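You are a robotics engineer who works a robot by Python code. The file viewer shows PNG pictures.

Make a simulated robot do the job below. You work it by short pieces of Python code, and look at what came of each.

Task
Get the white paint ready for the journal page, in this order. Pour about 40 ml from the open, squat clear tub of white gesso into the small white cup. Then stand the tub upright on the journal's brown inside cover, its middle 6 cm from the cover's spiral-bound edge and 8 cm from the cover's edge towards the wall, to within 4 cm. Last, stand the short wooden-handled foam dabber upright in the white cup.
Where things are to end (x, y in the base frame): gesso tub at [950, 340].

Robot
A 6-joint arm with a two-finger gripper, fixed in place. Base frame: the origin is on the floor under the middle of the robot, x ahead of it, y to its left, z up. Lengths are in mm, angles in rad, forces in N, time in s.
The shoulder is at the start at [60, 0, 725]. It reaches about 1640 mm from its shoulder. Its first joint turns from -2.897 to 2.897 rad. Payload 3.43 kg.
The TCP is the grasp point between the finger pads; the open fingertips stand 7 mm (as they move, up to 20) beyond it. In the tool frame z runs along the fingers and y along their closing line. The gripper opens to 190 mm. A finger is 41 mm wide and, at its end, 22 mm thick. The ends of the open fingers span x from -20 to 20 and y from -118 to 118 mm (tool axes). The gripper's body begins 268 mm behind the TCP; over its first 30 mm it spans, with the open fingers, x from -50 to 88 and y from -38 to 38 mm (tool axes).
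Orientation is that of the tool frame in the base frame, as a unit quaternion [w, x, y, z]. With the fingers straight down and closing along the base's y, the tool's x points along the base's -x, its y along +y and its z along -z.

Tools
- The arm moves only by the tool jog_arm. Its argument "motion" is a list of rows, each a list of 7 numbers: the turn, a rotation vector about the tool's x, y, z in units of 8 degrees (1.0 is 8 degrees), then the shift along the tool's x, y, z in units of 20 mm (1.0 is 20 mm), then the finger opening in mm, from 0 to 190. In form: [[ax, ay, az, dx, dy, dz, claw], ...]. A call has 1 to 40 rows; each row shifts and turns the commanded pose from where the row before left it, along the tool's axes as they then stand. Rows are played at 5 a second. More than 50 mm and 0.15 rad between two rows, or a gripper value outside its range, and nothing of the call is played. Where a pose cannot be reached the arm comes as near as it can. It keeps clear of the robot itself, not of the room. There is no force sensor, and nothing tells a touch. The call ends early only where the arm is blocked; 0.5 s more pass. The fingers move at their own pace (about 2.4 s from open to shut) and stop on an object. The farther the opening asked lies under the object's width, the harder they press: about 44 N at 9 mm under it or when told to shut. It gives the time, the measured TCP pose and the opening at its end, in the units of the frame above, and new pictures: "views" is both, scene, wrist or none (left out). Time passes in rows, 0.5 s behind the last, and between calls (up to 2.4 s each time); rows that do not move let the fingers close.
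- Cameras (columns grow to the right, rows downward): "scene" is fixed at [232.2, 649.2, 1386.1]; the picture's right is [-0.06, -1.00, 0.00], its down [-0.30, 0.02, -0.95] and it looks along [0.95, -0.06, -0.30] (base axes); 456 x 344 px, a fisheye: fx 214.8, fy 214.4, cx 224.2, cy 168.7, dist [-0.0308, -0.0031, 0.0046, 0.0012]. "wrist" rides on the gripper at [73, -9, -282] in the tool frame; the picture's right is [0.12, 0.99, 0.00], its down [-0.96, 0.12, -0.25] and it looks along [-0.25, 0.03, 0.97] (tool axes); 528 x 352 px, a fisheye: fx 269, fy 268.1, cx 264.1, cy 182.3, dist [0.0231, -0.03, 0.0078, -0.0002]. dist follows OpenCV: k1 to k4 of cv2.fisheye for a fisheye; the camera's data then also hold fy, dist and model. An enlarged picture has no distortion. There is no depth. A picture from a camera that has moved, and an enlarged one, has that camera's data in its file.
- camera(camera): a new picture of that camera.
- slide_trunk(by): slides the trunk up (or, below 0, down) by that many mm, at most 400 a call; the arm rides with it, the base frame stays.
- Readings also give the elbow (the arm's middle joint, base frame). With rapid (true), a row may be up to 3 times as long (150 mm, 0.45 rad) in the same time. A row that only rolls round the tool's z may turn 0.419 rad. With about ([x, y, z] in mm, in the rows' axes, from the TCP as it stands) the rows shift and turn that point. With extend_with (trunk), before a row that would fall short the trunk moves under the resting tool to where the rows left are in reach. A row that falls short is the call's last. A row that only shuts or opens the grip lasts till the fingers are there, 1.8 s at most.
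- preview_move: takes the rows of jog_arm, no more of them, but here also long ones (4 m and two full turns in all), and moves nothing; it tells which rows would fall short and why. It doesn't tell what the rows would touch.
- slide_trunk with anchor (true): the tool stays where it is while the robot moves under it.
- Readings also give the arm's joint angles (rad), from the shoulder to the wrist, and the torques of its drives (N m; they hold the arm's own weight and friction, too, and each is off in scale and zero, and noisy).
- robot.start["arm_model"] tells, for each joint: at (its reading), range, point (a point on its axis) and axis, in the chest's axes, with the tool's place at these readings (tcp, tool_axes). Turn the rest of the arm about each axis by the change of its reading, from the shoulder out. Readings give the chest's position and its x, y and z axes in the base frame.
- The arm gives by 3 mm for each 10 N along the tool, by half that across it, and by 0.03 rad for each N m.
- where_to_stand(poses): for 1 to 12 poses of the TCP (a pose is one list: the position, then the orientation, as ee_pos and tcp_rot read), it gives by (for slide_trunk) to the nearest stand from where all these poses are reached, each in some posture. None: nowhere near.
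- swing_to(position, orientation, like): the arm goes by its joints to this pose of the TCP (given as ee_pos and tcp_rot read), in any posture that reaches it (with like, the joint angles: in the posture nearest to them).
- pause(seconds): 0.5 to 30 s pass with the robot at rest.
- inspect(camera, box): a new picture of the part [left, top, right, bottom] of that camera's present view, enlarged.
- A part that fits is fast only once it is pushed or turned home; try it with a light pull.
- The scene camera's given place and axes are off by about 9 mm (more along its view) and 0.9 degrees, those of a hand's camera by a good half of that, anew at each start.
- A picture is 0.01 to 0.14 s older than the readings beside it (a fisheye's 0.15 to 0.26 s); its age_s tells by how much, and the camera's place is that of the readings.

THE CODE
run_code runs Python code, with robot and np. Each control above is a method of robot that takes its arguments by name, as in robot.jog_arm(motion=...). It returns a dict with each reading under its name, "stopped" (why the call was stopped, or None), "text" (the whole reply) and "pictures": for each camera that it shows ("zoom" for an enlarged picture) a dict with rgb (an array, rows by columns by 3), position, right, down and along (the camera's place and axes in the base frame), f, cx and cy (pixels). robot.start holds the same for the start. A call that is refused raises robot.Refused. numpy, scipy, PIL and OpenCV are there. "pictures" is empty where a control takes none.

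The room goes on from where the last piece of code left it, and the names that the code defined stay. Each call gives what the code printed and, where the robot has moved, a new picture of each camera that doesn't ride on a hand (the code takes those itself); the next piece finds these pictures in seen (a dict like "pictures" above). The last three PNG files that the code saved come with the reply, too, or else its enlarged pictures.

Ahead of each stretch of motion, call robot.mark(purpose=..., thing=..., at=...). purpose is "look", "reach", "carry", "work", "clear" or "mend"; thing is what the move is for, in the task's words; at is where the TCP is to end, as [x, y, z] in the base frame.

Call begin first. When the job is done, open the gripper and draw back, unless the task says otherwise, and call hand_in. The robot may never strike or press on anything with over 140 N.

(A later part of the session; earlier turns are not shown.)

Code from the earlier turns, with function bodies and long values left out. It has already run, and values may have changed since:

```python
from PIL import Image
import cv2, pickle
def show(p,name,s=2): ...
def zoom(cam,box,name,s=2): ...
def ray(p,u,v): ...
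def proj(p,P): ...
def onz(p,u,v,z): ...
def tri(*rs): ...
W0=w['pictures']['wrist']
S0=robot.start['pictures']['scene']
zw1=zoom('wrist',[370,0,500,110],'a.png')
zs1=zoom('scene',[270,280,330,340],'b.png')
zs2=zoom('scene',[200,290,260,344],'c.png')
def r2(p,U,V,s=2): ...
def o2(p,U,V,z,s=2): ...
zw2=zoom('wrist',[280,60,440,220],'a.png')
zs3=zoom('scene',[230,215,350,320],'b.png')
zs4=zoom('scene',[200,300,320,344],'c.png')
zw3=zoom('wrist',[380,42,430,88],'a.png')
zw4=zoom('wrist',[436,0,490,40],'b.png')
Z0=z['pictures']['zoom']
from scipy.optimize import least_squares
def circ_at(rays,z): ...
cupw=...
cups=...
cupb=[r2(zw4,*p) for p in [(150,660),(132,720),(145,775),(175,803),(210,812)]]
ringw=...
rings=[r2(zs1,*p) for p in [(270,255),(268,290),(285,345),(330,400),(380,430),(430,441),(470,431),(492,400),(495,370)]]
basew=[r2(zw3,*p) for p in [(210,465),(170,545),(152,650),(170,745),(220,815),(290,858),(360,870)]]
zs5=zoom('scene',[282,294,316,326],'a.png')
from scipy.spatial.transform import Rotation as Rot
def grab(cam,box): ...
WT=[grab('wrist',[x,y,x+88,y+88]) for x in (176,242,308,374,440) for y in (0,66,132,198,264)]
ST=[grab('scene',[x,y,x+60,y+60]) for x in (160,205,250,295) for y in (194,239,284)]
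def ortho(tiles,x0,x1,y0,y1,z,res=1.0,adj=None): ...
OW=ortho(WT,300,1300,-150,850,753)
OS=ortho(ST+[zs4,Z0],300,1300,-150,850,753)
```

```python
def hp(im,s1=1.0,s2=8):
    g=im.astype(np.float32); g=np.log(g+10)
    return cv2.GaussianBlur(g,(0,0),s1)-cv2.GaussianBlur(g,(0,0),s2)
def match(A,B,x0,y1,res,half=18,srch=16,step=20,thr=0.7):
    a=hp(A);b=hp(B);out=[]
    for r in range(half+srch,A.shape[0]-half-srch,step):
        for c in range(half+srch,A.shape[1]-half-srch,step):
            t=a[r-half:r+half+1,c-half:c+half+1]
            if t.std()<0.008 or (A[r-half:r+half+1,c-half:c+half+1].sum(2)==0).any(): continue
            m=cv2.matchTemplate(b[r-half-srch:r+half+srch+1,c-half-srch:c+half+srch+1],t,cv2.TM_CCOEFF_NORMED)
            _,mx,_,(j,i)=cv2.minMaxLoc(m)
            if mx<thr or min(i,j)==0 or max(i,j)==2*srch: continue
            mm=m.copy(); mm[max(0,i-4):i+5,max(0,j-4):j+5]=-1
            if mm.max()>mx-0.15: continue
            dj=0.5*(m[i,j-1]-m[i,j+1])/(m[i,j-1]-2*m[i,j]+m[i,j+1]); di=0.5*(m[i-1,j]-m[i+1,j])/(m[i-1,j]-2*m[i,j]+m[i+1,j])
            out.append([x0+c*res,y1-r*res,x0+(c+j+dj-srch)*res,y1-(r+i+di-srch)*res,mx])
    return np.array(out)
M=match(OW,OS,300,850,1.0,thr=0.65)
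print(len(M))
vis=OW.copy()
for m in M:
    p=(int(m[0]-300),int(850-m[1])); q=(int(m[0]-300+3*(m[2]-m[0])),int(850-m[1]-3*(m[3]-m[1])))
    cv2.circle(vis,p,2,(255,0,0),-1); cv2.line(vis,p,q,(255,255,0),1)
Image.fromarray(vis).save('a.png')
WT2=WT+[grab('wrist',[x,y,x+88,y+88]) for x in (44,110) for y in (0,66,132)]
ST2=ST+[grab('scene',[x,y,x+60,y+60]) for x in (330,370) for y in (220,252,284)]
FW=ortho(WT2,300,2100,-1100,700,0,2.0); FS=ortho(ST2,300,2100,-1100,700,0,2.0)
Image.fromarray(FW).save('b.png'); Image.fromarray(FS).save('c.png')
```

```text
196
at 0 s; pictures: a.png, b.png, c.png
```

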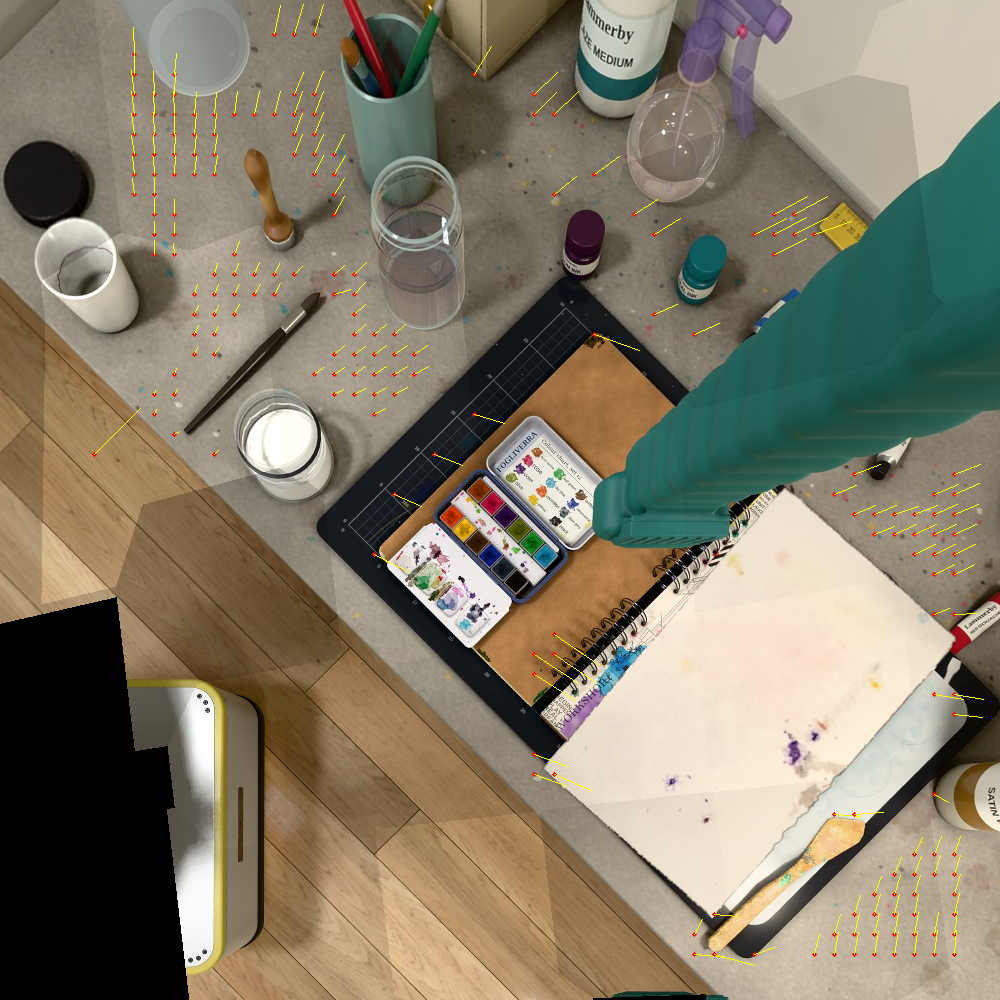

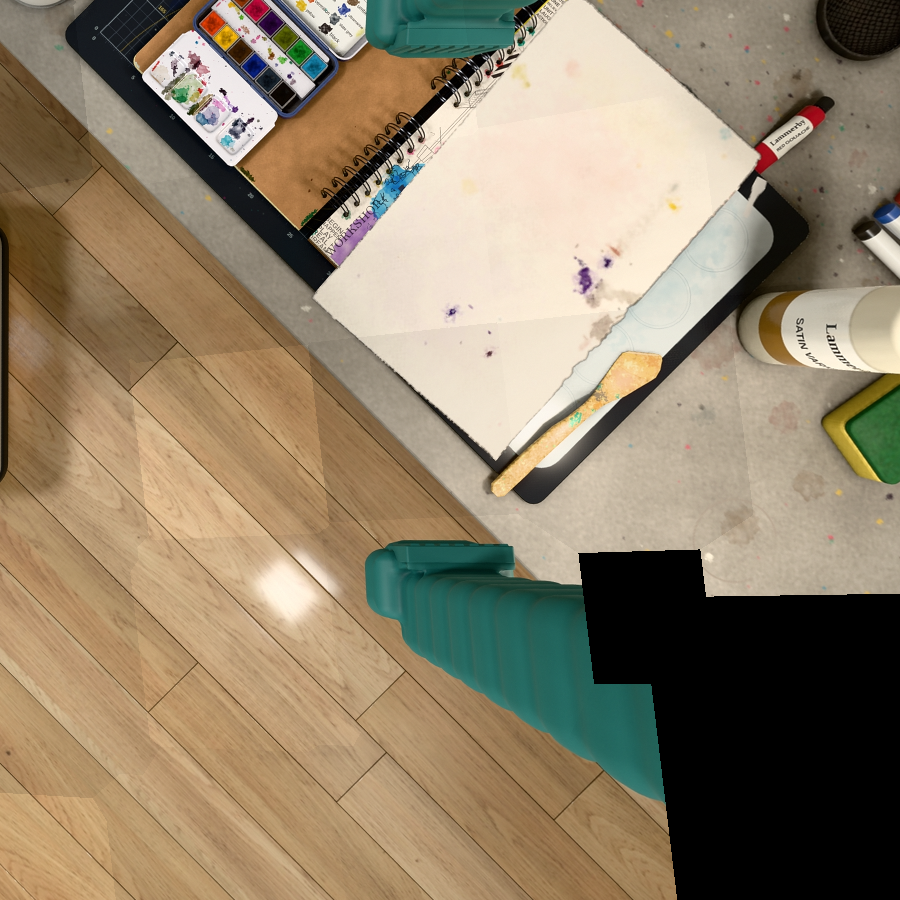

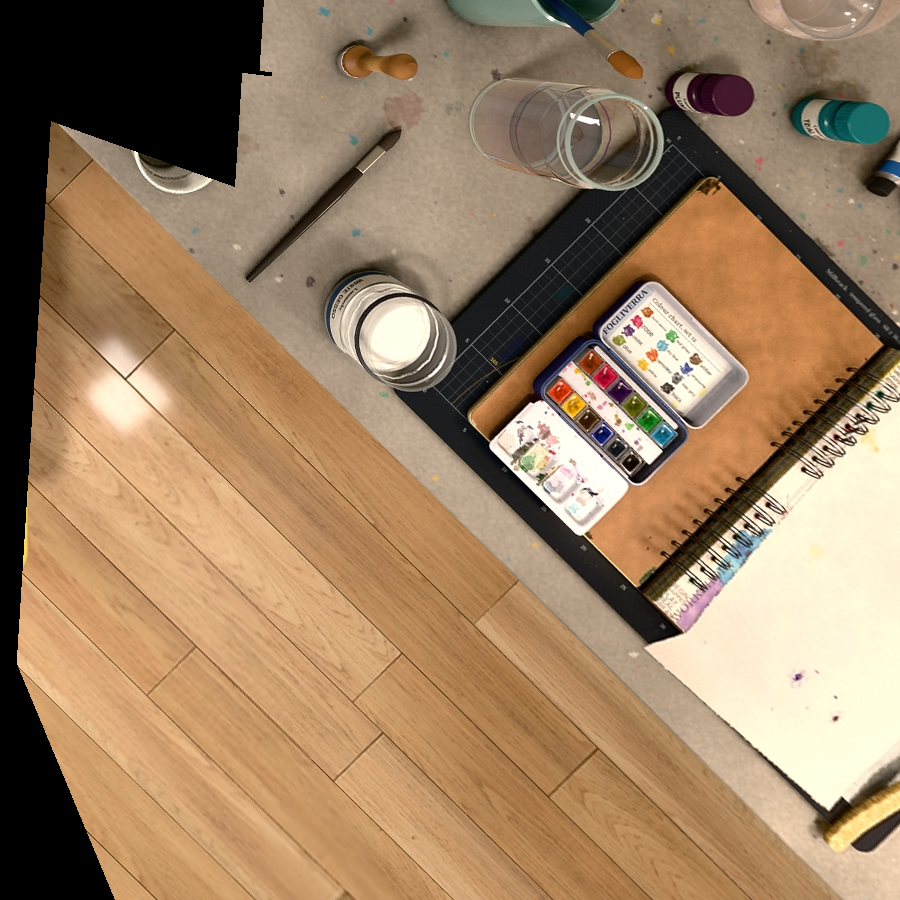

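```python
FM=np.array([[177,342,174,331],[130,391,126,378],[102,166,93,160],[54,214,48,205],[198,661,195,646],[150,711,148,695],[405,672,401,655],[358,721,354,701],[386,753,381,734],[338,802,334,781],[603,771,598,749],[556,819,550,795]],float)
FM=np.c_[300+2*FM[:,0],700-2*FM[:,1],300+2*FM[:,2],700-2*FM[:,3]]
uu=(M[:,0]-M[:,1])*.7071; vv=(M[:,0]+M[:,1])*.7071
tab=~((uu>200)&(uu<890)&(vv<1050))&(vv>630)
def dirs(cam,P):
    d=P-cam['position']; return d/np.linalg.norm(d,axis=1)[:,None]
dWt=dirs(W0,np.c_[M[tab,:2],np.full(tab.sum(),753)]); dSt=dirs(S0,np.c_[M[tab,2:4],np.full(tab.sum(),753)])
dWf=dirs(W0,np.c_[FM[:,:2],np.zeros(len(FM))]); dSf=dirs(S0,np.c_[FM[:,2:4],np.zeros(len(FM))])
def hit(o,d,z): return o+d*((z-o[2])/d[:,2])[:,None]
def res(x):
    Rw=Rot.from_rotvec(x[0:3]); Rs=Rot.from_rotvec(x[6:9]); ow=W0['position']+x[3:6]; os_=S0['position']+x[9:12]
    a=(hit(ow,Rw.apply(dWt),x[12])-hit(os_,Rs.apply(dSt),x[12]))[:,:2]/0.5
    b=(hit(ow,Rw.apply(dWf),0)-hit(os_,Rs.apply(dSf),0))[:,:2]/2.0
    return np.r_[a.ravel(),b.ravel(),x[0:3]/0.005,x[3:6]/3,x[6:9]/0.009,x[9:12]/6]
sol=least_squares(res,np.r_[np.zeros(12),753],loss='soft_l1',x_scale=np.r_[[.01]*3,[5]*3,[.01]*3,[5]*3,5])
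x=sol.x; print(np.degrees(x[0:3]).round(2),x[3:6],np.degrees(x[6:9]).round(2),x[9:12],x[12]); r=res(x); print(np.median(np.abs(r[:2*tab.sum()]))*.5, r[2*tab.sum():])
print(np.sqrt(np.diag(np.linalg.inv(sol.jac.T@sol.jac))).round(3).tolist())
XB=x.copy()
def mkadj(rv,dp):
    R=Rot.from_rotvec(rv)
    def adj(t):
        t=dict(t)
        for k in ('right','down','along'): t[k]=R.apply(t[k])
        t['position']=t['position']+dp; return t
    return adj
aW=mkadj(x[0:3],x[3:6]); aS=mkadj(x[6:9],x[9:12])
```

```text
[0.2 0.3 0.1] [-0.7 -0.2  0.6] [-0.7  0.1 -0.2] [ 2.9  1.  -6.3] 762.2229932764205
0.1272532008825351 [-0.6  0.5  0.5 -1.5  4.4  4.9  1.3  1.6  0.2  0.7 -0.3  0.4 -0.4  0.5
 -0.1 -1.8  0.6  0.3  0.1 -0.8 -2.2 -0.5 -0.8 -1.5  0.9  1.1  0.5 -0.2
 -0.1  0.2 -1.3  0.2 -0.4  0.5  0.2 -1. ]
[0.001, 0.0, 0.005, 2.883, 2.758, 2.878, 0.0, 0.0, 0.005, 3.761, 3.509, 2.902, 1.722]
at 0 s; pictures: none, as the robot has not moved
```

```python
FW=ortho(WT2,300,1700,-1100,700,0,1.5,aW); FS=ortho(ST2,300,1700,-1100,700,0,1.5,aS)
MF=match(FW,FS,300,700,1.5,half=22,srch=8,step=20,thr=0.5)
MF=MF[(MF[:,0]+MF[:,1])*.7071<640]
print(len(MF), np.median(MF[:,2:4]-MF[:,:2],0), (MF[:,2:4]-MF[:,:2]).std(0))
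Rw=Rot.from_rotvec(XB[0:3]).inv(); Rs=Rot.from_rotvec(XB[6:9]).inv()
dWf=Rw.apply(dirs(aW(W0),np.c_[MF[:,:2],np.zeros(len(MF))])); dSf=Rs.apply(dirs(aS(S0),np.c_[MF[:,2:4],np.zeros(len(MF))]))
sol=least_squares(res,XB,loss='cauchy',x_scale=np.r_[[.01]*3,[5]*3,[.01]*3,[5]*3,5])
x=sol.x; print(np.degrees(x[0:3]).round(2).tolist(),x[3:6],np.degrees(x[6:9]).round(2).tolist(),x[9:12],x[12]); r=res(x); print(np.median(np.abs(r[:2*tab.sum()]))*.5, 2*np.median(np.abs(r[2*tab.sum():-12])))
XB=x.copy(); aW=mkadj(x[0:3],x[3:6]); aS=mkadj(x[6:9],x[9:12]); ZD=x[12]
def fitc(*groups,z0=800):
    rays=[r for g in groups for r in g]
    O=np.array([r[0] for r in rays]); D=np.array([r[1] for r in rays])
    def f(p):
        P=O+D*((p[2]-O[:,2])/D[:,2])[:,None]
        return np.linalg.norm(P[:,:2]-p[:2],axis=1)-p[3]
    c,r,_=circ_at(rays,z0)
    s=least_squares(f,[c[0],c[1],z0,r]); return s.x,np.std(s.fun)
def R2(p,pts,s=2): return [r2(p,*q,s) for q in pts]
cupw=R2(aW(zw4),[(430,447),(380,457),(330,492),(290,550),(266,630),(275,690),(310,735),(365,751),(420,738),(470,697),(510,640),(529,560),(520,505),(480,460)])
cups=[ray(aS(Z0),190+(U+.5)/8-.5,326+(V+.5)/8-.5) for U,V in [(420,164),(330,200),(272,300),(252,440),(275,590),(330,730),(420,840),(520,874),(620,840),(680,730),(695,600),(675,460),(620,320),(530,210)]]
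print('cup rim',fitc(cupw,cups))
print('cup base',circ_at(R2(aW(zw4),[(150,660),(132,720),(145,775),(175,803),(210,812)]),ZD))
ringw=R2(aW(zw3),[(580,272),(500,293),(420,345),(350,435),(312,560),(320,660),(365,745),(440,797),(530,810),(620,790),(690,748)])
rings=R2(aS(zs5),[(212,215),(206,270),(225,345),(270,425),(340,500),(420,550),(510,569),(590,553),(635,505),(650,445)])
print('ring',fitc(ringw,rings))
rimw=R2(aW(zw3),[(660,264),(740,285),(810,355),(843,470),(830,570),(780,665),(720,725)])
rims=R2(aS(zs5),[(245,152),(290,110),(360,93),(440,112),(520,160),(590,235),(632,315),(645,380)])
print('rim',fitc(rimw,rims))
basew=R2(aW(zw3),[(210,465),(170,545),(152,650),(170,745),(220,815),(290,858),(360,870)])
bases=R2(aS(zs5),[(180,510),(240,615),(320,695),(400,738),(480,751),(550,735)])
print('base',fitc(basew,bases))
liqw=R2(aW(zw3),[(520,327),(600,348),(670,415),(705,520),(695,620),(660,700)])
liqs=R2(aS(zs5),[(260,226),(330,208),(410,225),(490,275),(560,350),(598,420)])
print('liq',fitc(liqw,liqs))
print('dab top',tri(r2(aW(zw1),632,752),r2(aS(zs2),425,345)))
```

```text
365 [1.5 0.8] [1.  0.8]
[0.3, 0.32, 0.18] [-0.6 -0.4  0.1] [-0.67, 0.14, -0.19] [ 2.6  1.5 -5.1] 761.8238225308072
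0.1551628132042424 0.3607935174195198
cup rim (array([407. , 544.3, 817. ,  37.2]), np.float64(0.4087925101440947))
cup base (array([404.7, 547.6]), np.float64(30.425571592603646), np.float64(0.17630367319874976))
ring (array([590.8, 384.9, 813.1,  38.8]), np.float64(0.42306672141687335))
rim (array([590.8, 384.8, 825.6,  36.1]), np.float64(0.21932019213362922))
base (array([590.2, 385.3, 767.9,  40.9]), np.float64(0.17158967038458284))
liq (array([590.9, 385.3, 791.9,  37.2]), np.float64(0.21951082934833055))
dab top (array([576.2, 610.9, 846. ]), [0.7190737692315461, 0.7190737692314131])
at 0 s; pictures: none, as the robot has not moved
```

```python
from PIL import ImageDraw
def overlay(p,curves,name,s=2,w=1):
    im=Image.fromarray(p['rgb']); im=im.resize((im.width*s,im.height*s),Image.LANCZOS); d=ImageDraw.Draw(im)
    for P,col in curves:
        uv=(proj(p,P)+.5)*s-.5
        for a in uv: d.ellipse([a[0]-w,a[1]-w,a[0]+w,a[1]+w],fill=col)
    im.save(name)
def circle(c,r,n=72,R=np.eye(3)):
    t=np.linspace(0,2*np.pi,n,endpoint=False)
    return np.array(c)+np.c_[r*np.cos(t),r*np.sin(t),0*t]@R.T
T0=np.array([590.7,385.0,ZD])
cur=[(circle(T0+[0,0,h],r),c) for h,r,c in [(5,41,'red'),(30,41,'lime'),(40,41,'blue'),(51,38.8,'yellow'),(63.8,36.1,'magenta')]]
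overlay(aW(zw3),cur,'a.png'); overlay(aS(zs5),cur,'b.png')
A=ortho(WT,780,1100,230,550,778,0.5,aW); B=ortho(ST,780,1100,230,550,778,0.5,aS)
Image.fromarray(np.hstack([A,B])).save('c.png')
```

```text
at 0 s; pictures: a.png, b.png, c.png
```

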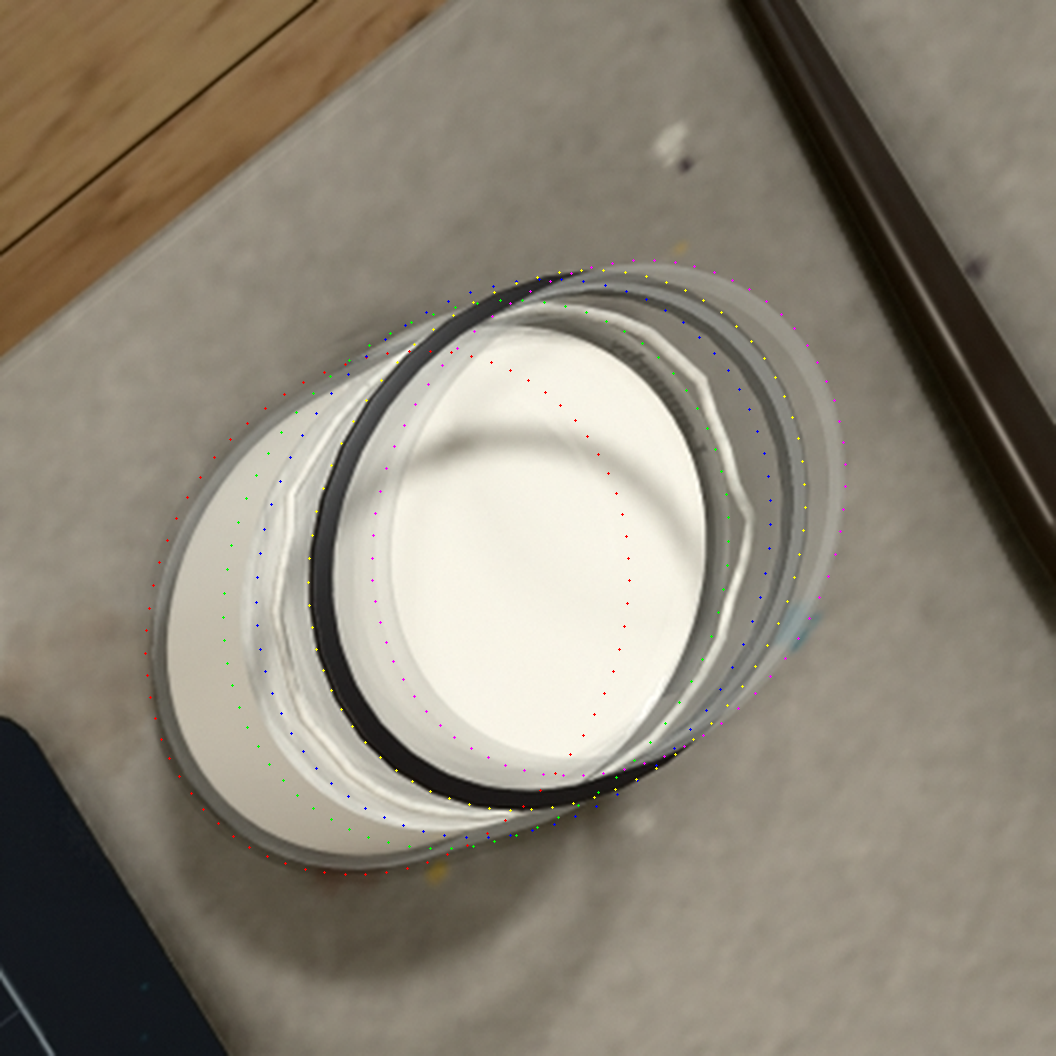

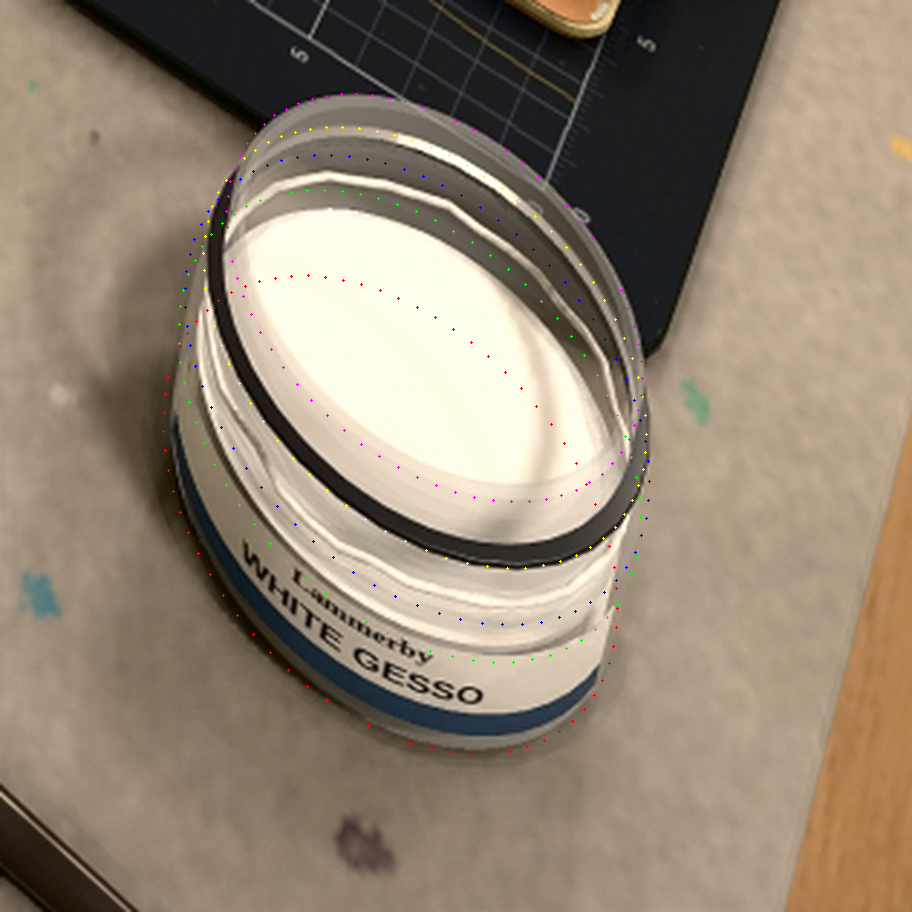

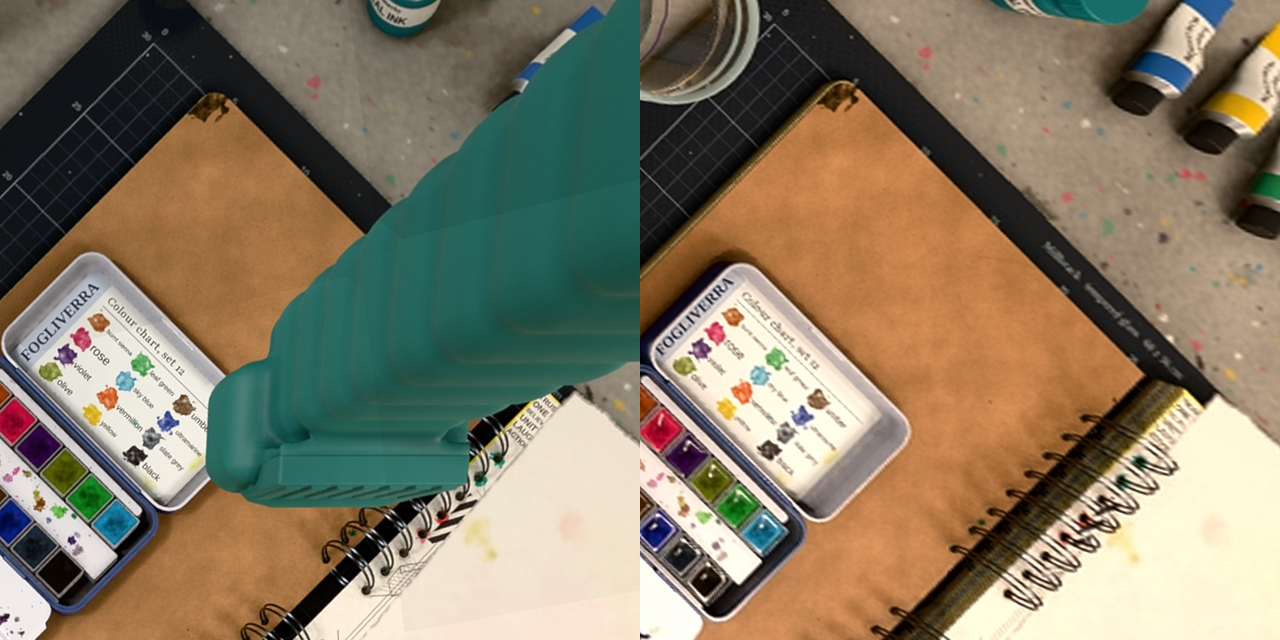

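```python
def orth2ray(cam,c,r,x0,y1,res,z):
    P=np.array([x0+c*res,y1-r*res,z]); d=P-cam['position']; return cam['position'],d/np.linalg.norm(d)
cw=aW(W0); cs=aS(S0)
for n,a,b in [('lid corner',(91,253),(100,263)),('lid corner2',(169,509),(179,520)),('cover corner',(222,107),(206,97)),('spiral hole',(324,557),(312,549)),('red dot',(441,521),(446,521))]:
    print(n,tri(orth2ray(cw,*a,780,550,.5,778),orth2ray(cs,*b,780,550,.5,778)))
zl=zoom('scene',[255,228,305,278],'a.png')
Bc=ortho([zl]+ST,820,1080,240,500,769.5,0.3,aS); Bl=ortho([zl]+ST,820,1080,240,500,783,0.3,aS)
def drawc(im,c,r,col,x0=820,y1=500,res=.3):
    cv2.circle(im,(int((c[0]-x0)/res),int((y1-c[1])/res)),int(r/res),col,1)
for im in (Bc,Bl):
    drawc(im,(950,340),40,(255,0,0)); drawc(im,(950,340),1,(255,0,0)); drawc(im,(960,356),40,(0,0,255))
Image.fromarray(Bc).save('b.png'); Image.fromarray(Bl).save('c.png')
```

```text
lid corner (array([825. , 420.5, 783.1]), [0.04647721748961819, 0.04647721748968748])
lid corner2 (array([863.7, 293.4, 783.6]), [0.030686547247131376, 0.03068654724700616])
cover corner (array([891.5, 500.3, 771.2]), [1.0486618496474394, 1.04866184964762])
spiral hole (array([942.8, 272.6, 772.9]), [0.7777255880088961, 0.7777255880088354])
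red dot (array([1000.8,  289.8,  778.9]), [0.8097377104661, 0.8097377104664985])
a.png (456, 456, 3) 1448.5 -201.5 -415.5
at 0 s; pictures: a.png, b.png, c.png
```

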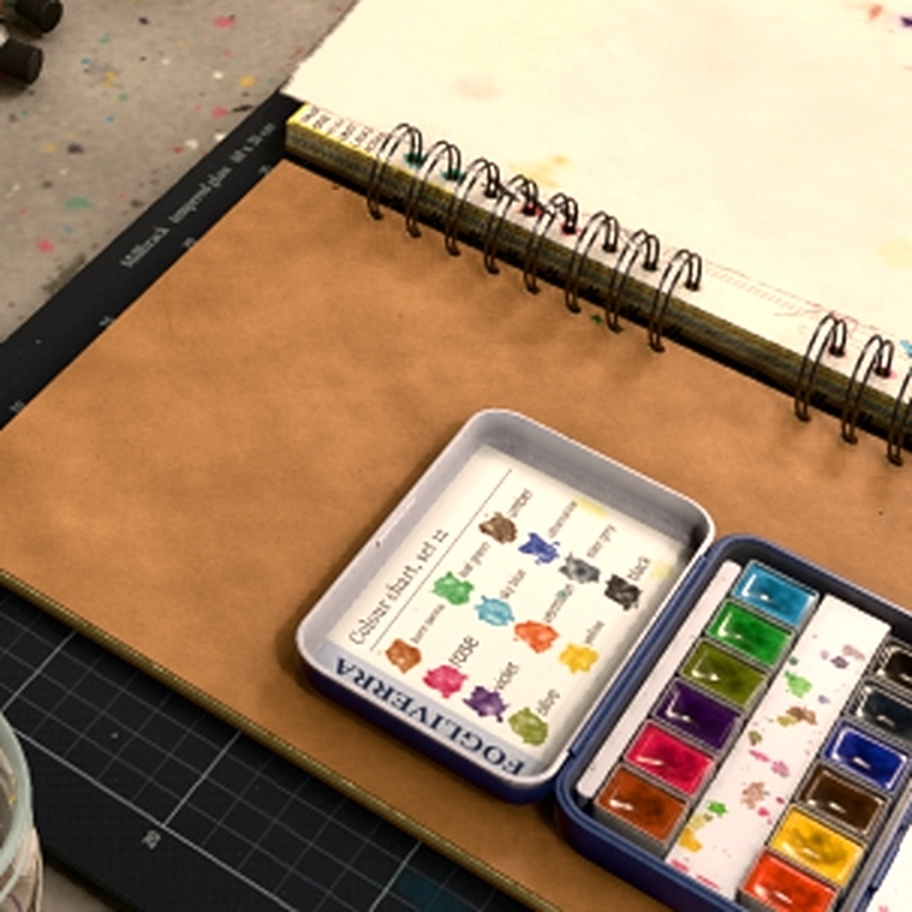

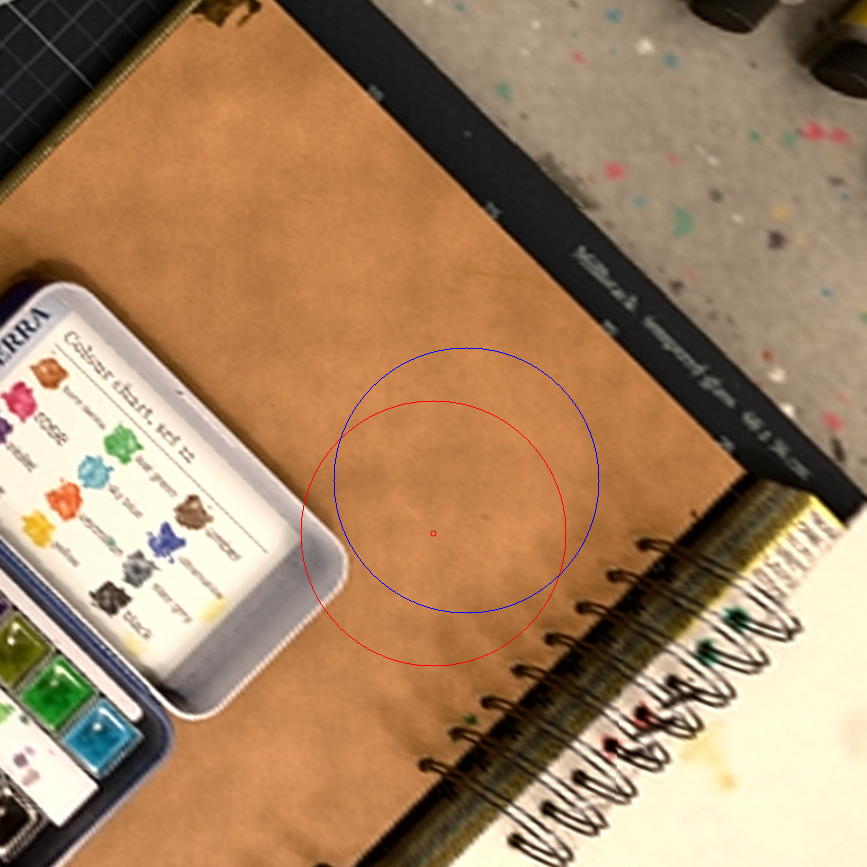

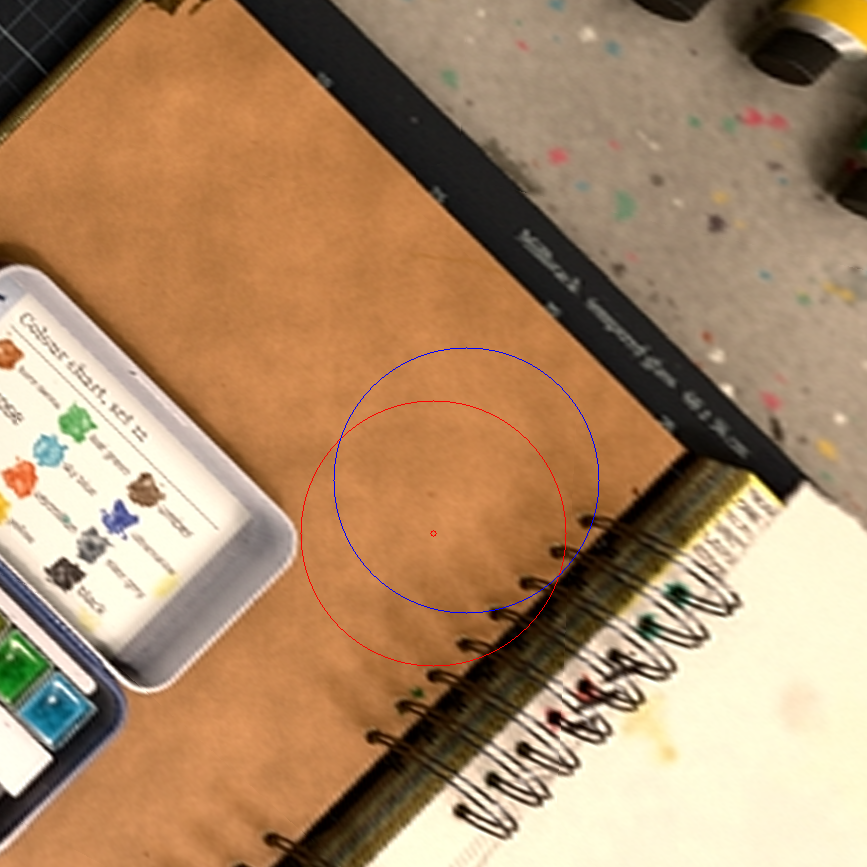

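```python
def Rq(q): return Rot.from_quat([q[1],q[2],q[3],q[0]])
def qR(R): q=R.as_quat(); return [float(q[3]),float(q[0]),float(q[1]),float(q[2])]
def toolR(az,tilt):
    p=np.array([np.cos(np.radians(az)),np.sin(np.radians(az)),0]); zz=np.array([0,0,-1.]); y=np.cross(zz,p)
    return Rot.from_matrix(np.c_[p,y,zz])*Rot.from_rotvec([0,np.radians(tilt),0])
def rows_from(p0,R0,poses):
    rows=[];p,R=np.array(p0,float),R0
    for P,Q,g in poses:
        d=R.inv().apply(np.array(P)-p); rv=(R.inv()*Q).as_rotvec()
        rows.append([float(a) for a in np.r_[np.degrees(rv)/8,d/20,g]]); p,R=np.array(P,float),Q
    return rows
def chk(rows):
    r=np.array(rows); return 'n %d max step %.1f mm %.3f rad'%(len(r),20*np.linalg.norm(r[:,3:6],axis=1).max(),np.radians(8*np.linalg.norm(r[:,:3],axis=1).max()))
def ease(t): t=np.clip(t,0,1); return t*t*(3-2*t)
def slerp(A,B,s): return A*Rot.from_rotvec((A.inv()*B).as_rotvec()*s)
def bez(pts,s):
    pts=[np.array(p,float) for p in pts]
    while len(pts)>1: pts=[a*(1-s)+b*s for a,b in zip(pts[:-1],pts[1:])]
    return pts[0]
def bezarc(pts,s):
    ts=np.linspace(0,1,300); P=np.array([bez(pts,t) for t in ts]); L=np.r_[0,np.cumsum(np.linalg.norm(np.diff(P,axis=0),axis=1))]
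    return bez(pts,np.interp(s*L[-1],L,ts))
CMD=[np.array(robot.start['ee_pos'],float),Rq(robot.start['tcp_rot'])]
LOG=[]
def go(poses,views='none'):
    global CMD,last
    rows=rows_from(*CMD,poses); print(chk(rows))
    last=robot.jog_arm(motion=rows,views=views); CMD=[np.array(poses[-1][0],float),poses[-1][1]]
    print(last['text']); print('err',np.array(last['ee_pos'])-CMD[0],np.degrees((Rq(last['tcp_rot'])*CMD[1].inv()).as_rotvec()).round(2).tolist())
    LOG.append(last); return last
AZ=135; PRE=45; HG=37
RG=toolR(AZ,PRE); PG=T0+[0,0,HG]
PPRE=PG-85*RG.apply([0,0,1])
n=15
path1=[(bezarc([CMD[0],(CMD[0]+PPRE)/2+[0,0,10],PPRE-60*RG.apply([0,0,1]),PPRE],ease((i+1)/n)),slerp(CMD[1],RG,ease((i+1)/n)),float(190-65*ease((i+1)/n))) for i in range(n)]
print(chk(rows_from(*CMD,path1)),PPRE)
ext=path1+[(PG,RG,125),(np.array([452,499,870.]),toolR(AZ,0),125),(np.array([452,499,865.]),toolR(AZ,-20),125),(np.array([600,400,880.]),RG,125),(np.array([956,350,808.]),RG,125),(np.array([576,611,930.]),toolR(AZ,0),125),(np.array([407,544,845.]),toolR(AZ,0),125)]
print(robot.preview_move(motion=rows_from(*CMD,ext))['text'])
```

```text
n 15 max step 42.8 mm 0.110 rad [633.2 342.5 858.9]
would fall short: row 17, 18, 19, 22 (row 17: the arm would meet the robot's body; short by 25.0 mm and 0.105 rad; no clear posture reaches the last pose from here; it does with the tool turned by [-0.192, 0.192, 0.0] rad about the base axes; with extend_with the robot looks for a place from which the rows are in reach)
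at 0 s; pictures: scene
```

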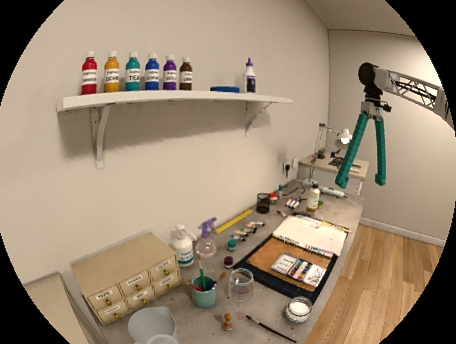

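```python
AM=robot.start['arm_model']; CH=np.array(robot.start['chest position'])
def fk(q,ch=None):
    ch=CH if ch is None else ch
    R=Rot.identity(); t=np.zeros(3); pts=[]
    for i in range(7):
        a=np.array(AM['axis'][i]); p=np.array(AM['point'][i]); pts.append(R.apply(p)+t+ch)
        if np.linalg.norm(a)<.5: continue
        Ri=Rot.from_rotvec(a/np.linalg.norm(a)*(q[i]-AM['at'][i]))
        t=R.apply(p-Ri.apply(p))+t; R=R*Ri
    return R.apply(AM['tcp'])+t+ch, R*Rot.from_matrix(np.array(AM['tool_axes']).T), np.array(pts)
def ik(P,R,q0,ch=None):
    idx=[0,1,3,4,5,6]
    def f(v):
        q=np.zeros(7); q[idx]=v; p,r,_=fk(q,ch); return np.r_[p-P,300*(r*R.inv()).as_rotvec()]
    s=least_squares(f,np.array(q0)[idx]); q=np.zeros(7); q[idx]=s.x; return q,np.linalg.norm(s.fun)
np.set_printoptions(precision=2,suppress=True)
q=np.array(AM['at'])
for P,R,g in ext[14:]:
    q,e=ik(P,R,q); pts=fk(q)[2]; print(P,q,round(e,2),'elbow',pts[3].round(0),'wrist',pts[5].round(0))
    print('   ',robot.where_to_stand(poses=[list(map(float,P))+qR(R)])['text'])
print(robot.where_to_stand(poses=[list(map(float,P))+qR(R) for P,R,g in ext[14:]])['text'])
```

```text
[633.2  342.5  858.93] [-0.17  0.4   0.    1.67  0.62  1.59  0.8 ] 0.0 elbow [ 376.   54. 1358.] wrist [ 841.  135. 1152.]
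    by: 0.0
[590.7  385.   798.82] [-0.24  0.4   0.    1.81  0.65  1.45  0.76] 0.0 elbow [ 370.   74. 1358.] wrist [ 798.  178. 1092.]
    by: 0.0
[452. 499. 870.] [-0.91  0.13  0.    1.8   0.    1.21  1.69] 0.0 elbow [ 146.  108. 1420.] wrist [ 452.  499. 1285.]
    by: None
[452. 499. 865.] [-1.12  0.18  0.    1.79 -0.34  1.3   2.02] 0.0 elbow [ 138.  158. 1412.] wrist [ 352.  599. 1255.]
    by: None
[600. 400. 880.] [-0.25  0.36  0.    1.69  0.66  1.56  0.87] 0.0 elbow [ 347.   73. 1369.] wrist [ 808.  192. 1173.]
    by: 0.0
[956. 350. 808.] [-0.13  0.94  0.    0.74  0.64  1.94  1.  ] 0.0 elbow [ 653.   76. 1106.] wrist [1164.  143. 1101.]
    by: 100.0
[576. 611. 930.] [-0.87  0.35  0.    1.37  0.    1.42  1.66] 0.0 elbow [ 245.  218. 1374.] wrist [ 576.  611. 1345.]
    by: 100.0
[407. 544. 845.] [-1.    0.15  0.    1.82  0.    1.17  1.79] 0.0 elbow [ 144.  131. 1417.] wrist [ 407.  544. 1260.]
    by: None
by: None
at 0 s; pictures: scene
```

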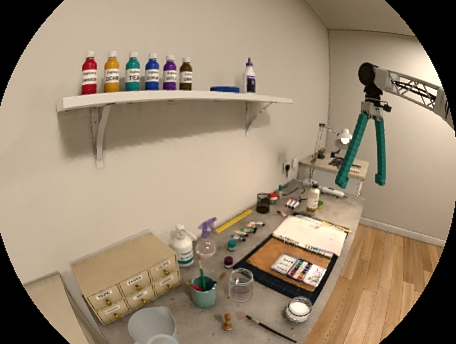

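```python
import time
def prev(poses):
    return robot.preview_move(motion=rows_from(*CMD,poses))
t0=time.time()
r=prev([(np.array([452,499,870.]),toolR(AZ,0),125)]); print({k:v for k,v in r.items() if k!='pictures'},time.time()-t0)
for q1 in [-0.3,-0.5,-0.7,-0.9,-1.1,-1.3]:
    s=''
    for q2 in [-0.1,0.0,0.1,0.15,0.2,0.25,0.3,0.4]:
        q=[q1,q2,0,1.7,0,np.pi-1.7-q2,-q1+0.78]
        P,R,_=fk(q); t=prev([(P,R,125)])['text']
        s+=' %5s'%('X' if 'would fall short' in t and 'row' in t else 'ok')
    print(q1,s)
print(t,time.time()-t0)
```

```text
{'stopped': None, 'text': "would fall short: row 1 (row 1: the arm would meet the robot's body; short by 66.0 mm and 0.07 rad; no clear posture reaches the last pose from here; it does with the tool turned by [-0.192, 0.192, 0.0] rad about the base axes; with extend_with the robot looks for a place from which the rows are in reach)", 'would fall short': "row 1 (row 1: the arm would meet the robot's body; short by 66.0 mm and 0.07 rad; no clear posture reaches the last pose from here; it does with the tool turned by [-0.192, 0.192, 0.0] rad about the base axes; with extend_with the robot looks for a place from which the rows are in reach)"} 0.2810945510864258
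-0.3     ok    ok    ok    ok    ok    ok    ok    ok
-0.5     ok    ok    ok    ok    ok    ok    ok    ok
-0.7     ok    ok    ok    ok    ok    ok    ok    ok
-0.9     ok    ok     X     X     X     X    ok    ok
-1.1     ok     X     X     X     X     X     X    ok
-1.3      X     X     X     X     X     X     X     X
would fall short: row 1 (row 1: the arm would meet the robot's body; short by 405.0 mm and 0.332 rad; another posture of the arm reaches the last pose; with extend_with the robot looks for a place from which the rows are in reach) 10.757155179977417
at 0 s; pictures: scene
```

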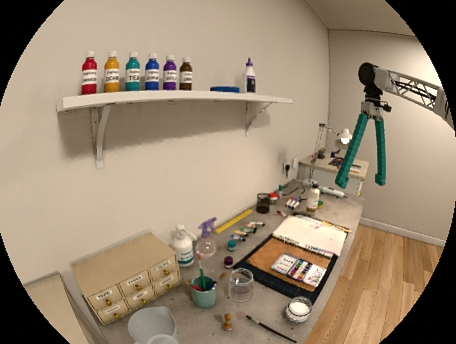

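```python
CUP=np.array([407.0,544.3,ZD])
def ok(poses):
    r=prev(poses); return r.get('would fall short') in (None,'none','', 'None') or 'row' not in str(r.get('would fall short'))
print(prev([(PPRE,RG,125)])['text'])
def leanR(az,phi,lam):
    ax=np.array([-np.sin(np.radians(phi)),np.cos(np.radians(phi)),0])
    return Rot.from_rotvec(ax*np.radians(lam))*toolR(az,0)
lams=[0,5,10,15,20,25,30,40]
print('lam',lams)
for az in (135,225):
  for phi in range(-135,100,45):
    s=''
    for lam in lams:
        s+=' %3s'%('ok' if ok([(np.array([407,544,860.]),leanR(az,phi,lam),90)]) else 'X')
    print(az,'%4d'%phi,s)
```

```text
every row is in reach
lam [0, 5, 10, 15, 20, 25, 30, 40]
135 -135    X   X   X   X   X   X   X   X
135  -90    X   X   X   X  ok  ok  ok  ok
135  -45    X   X   X   X  ok  ok  ok  ok
135    0    X   X   X   X  ok  ok  ok  ok
135   45    X   X   X   X  ok  ok  ok  ok
135   90    X   X   X   X   X   X   X  ok
225 -135    X   X   X   X   X   X   X   X
225  -90    X   X   X   X  ok  ok  ok  ok
225  -45    X   X   X   X  ok  ok  ok  ok
225    0    X   X   X   X  ok  ok  ok  ok
225   45    X   X   X   X  ok  ok  ok  ok
225   90    X   X   X   X   X   X  ok  ok
at 0 s; pictures: scene
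```

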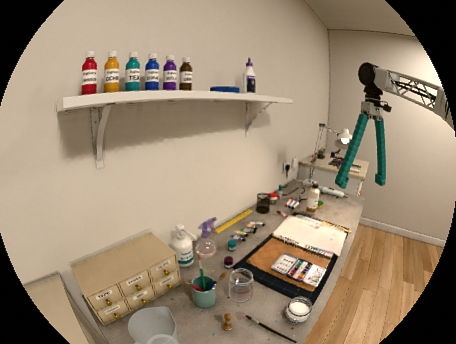

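```python
# tub interior model (tub frame: origin at the base centre)
def rin(h,Rb=37.6,Rn=33.8): return np.interp(h,[0,46,51,64],[Rb,Rb,Rn,Rn])
def vol_at(theta,Rb=37.6,Rn=33.8,floor=3.5,H=63.8,head=0):
    hs=np.linspace(floor,H,400); r=rin(hs,Rb,Rn); th=np.radians(theta)
    zl=H*np.cos(th)-Rn*np.sin(th)+head
    x0=np.clip((hs*np.cos(th)-zl)/np.sin(th)/r,-1,1)
    return np.trapezoid(r*r*(np.arccos(x0)-x0*np.sqrt(1-x0*x0)),hs)/1000
V0=np.pi*37.6**2*(30-3.5)/1000; print('V0',V0)
print([(t,round(V0-vol_at(t),1)) for t in range(42,66,2)])
def tubpose(theta,azp,lip):
    p=np.array([np.cos(np.radians(azp)),np.sin(np.radians(azp)),0]); Rt=Rot.from_rotvec(np.cross([0,0,1.],p)*np.radians(theta))
    base=np.array(lip)-Rt.apply(p*35+[0,0,63.8]); return base,Rt
def toolpose(theta,azp,lip,az,pre,hg):
    base,Rt=tubpose(theta,azp,lip); return base+Rt.apply([0,0,hg]),Rt*toolR(az,pre)
def boxpts(x,y,z,n=7):
    return np.array(np.meshgrid(np.linspace(*x,n),np.linspace(*y,n),np.linspace(*z,n))).reshape(3,-1).T
def fingerpts(w):
    a=boxpts((-20.5,20.5),(w/2,w/2+24),(-15,19)); b=boxpts((-15,15),(w/2+6,w/2+30),(-100,15)); b[:,1]+=b[:,2]*(w/2-10)/268
    c=np.r_[a,b]; return np.r_[c,c*[1,-1,1]]
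TUBP=np.concatenate([circle([0,0,h],np.interp(h,[0,3,47,52,53,64],[37,40.3,40.3,39,36.3,36.3])) for h in np.linspace(0,63.8,33)])
def dcup(P):
    r=np.linalg.norm(P[:,:2]-CUP[:2],axis=1); return np.hypot(np.maximum(r-37.5,0),np.maximum(P[:,2]-817,0)).min()
for az,pre,off in [(135,75,0),(135,60,25),(130,60,28),(125,62,25),(120,62,22),(135,55,32)]:
    azp=az-off; p=np.array([np.cos(np.radians(azp)),np.sin(np.radians(azp)),0])
    lip=np.r_[CUP[:2]-14*p[:2],817+34]
    s=''
    for th in (35,44,52,58,62,66,70):
        P,R=toolpose(th,azp,lip,az,pre,38); b,Rt=tubpose(th,azp,lip)
        s+=' | %d %s t%.0f f%.0f'%(th,'ok' if ok([(P,R,80)]) else 'X',dcup(b+Rt.apply(TUBP)),dcup(P+R.apply(fingerpts(80))))
    print(az,pre,off,s)
```

```text
V0 117.69863779338633
[(42, np.float64(-11.8)), (44, np.float64(-3.0)), (46, np.float64(5.6)), (48, np.float64(13.8)), (50, np.float64(21.6)), (52, np.float64(29.0)), (54, np.float64(36.0)), (56, np.float64(42.7)), (58, np.float64(49.0)), (60, np.float64(55.0)), (62, np.float64(60.7)), (64, np.float64(66.1))]
135 75 0  | 35 ok t0 f29 | 44 ok t2 f34 | 52 ok t7 f37 | 58 ok t11 f39 | 62 ok t14 f41 | 66 X t16 f42 | 70 X t19 f42
135 60 25  | 35 ok t0 f11 | 44 ok t2 f14 | 52 ok t7 f15 | 58 ok t11 f16 | 62 ok t14 f17 | 66 ok t16 f18 | 70 ok t19 f19
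130 60 28  | 35 ok t0 f9 | 44 ok t2 f11 | 52 ok t7 f12 | 58 ok t11 f13 | 62 ok t14 f14 | 66 ok t16 f15 | 70 ok t19 f16
125 62 25  | 35 ok t0 f11 | 44 ok t2 f14 | 52 ok t7 f15 | 58 ok t11 f16 | 62 ok t14 f17 | 66 ok t16 f18 | 70 ok t19 f19
120 62 22  | 35 ok t0 f13 | 44 ok t2 f16 | 52 ok t7 f18 | 58 ok t11 f19 | 62 ok t14 f20 | 66 ok t16 f21 | 70 ok t19 f22
135 55 32  | 35 ok t0 f5 | 44 ok t2 f6 | 52 ok t7 f7 | 58 ok t11 f8 | 62 ok t14 f9 | 66 ok t16 f10 | 70 ok t19 f11
at 0 s; pictures: scene
```

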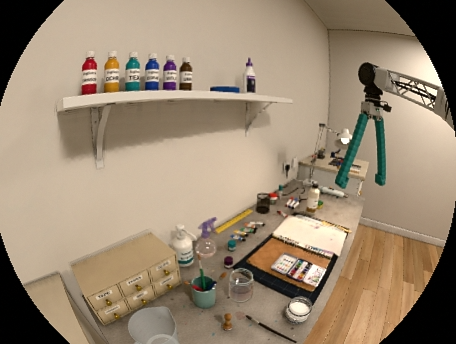

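```python
zb1=zoom('wrist',[200,270,282,352],'a.png')
zb2=zoom('scene',[295,175,335,215],'b.png')
zb3=zoom('scene',[180,235,265,320],'c.png')
```

```text
a.png (528, 528, 3) 1298.3 396.1 -440.4
b.png (456, 456, 3) 1701.1 -561.7 -6.5
c.png (456, 456, 3) 799.4 236.3 -256.3
at 0 s; pictures: a.png, b.png, c.png
```

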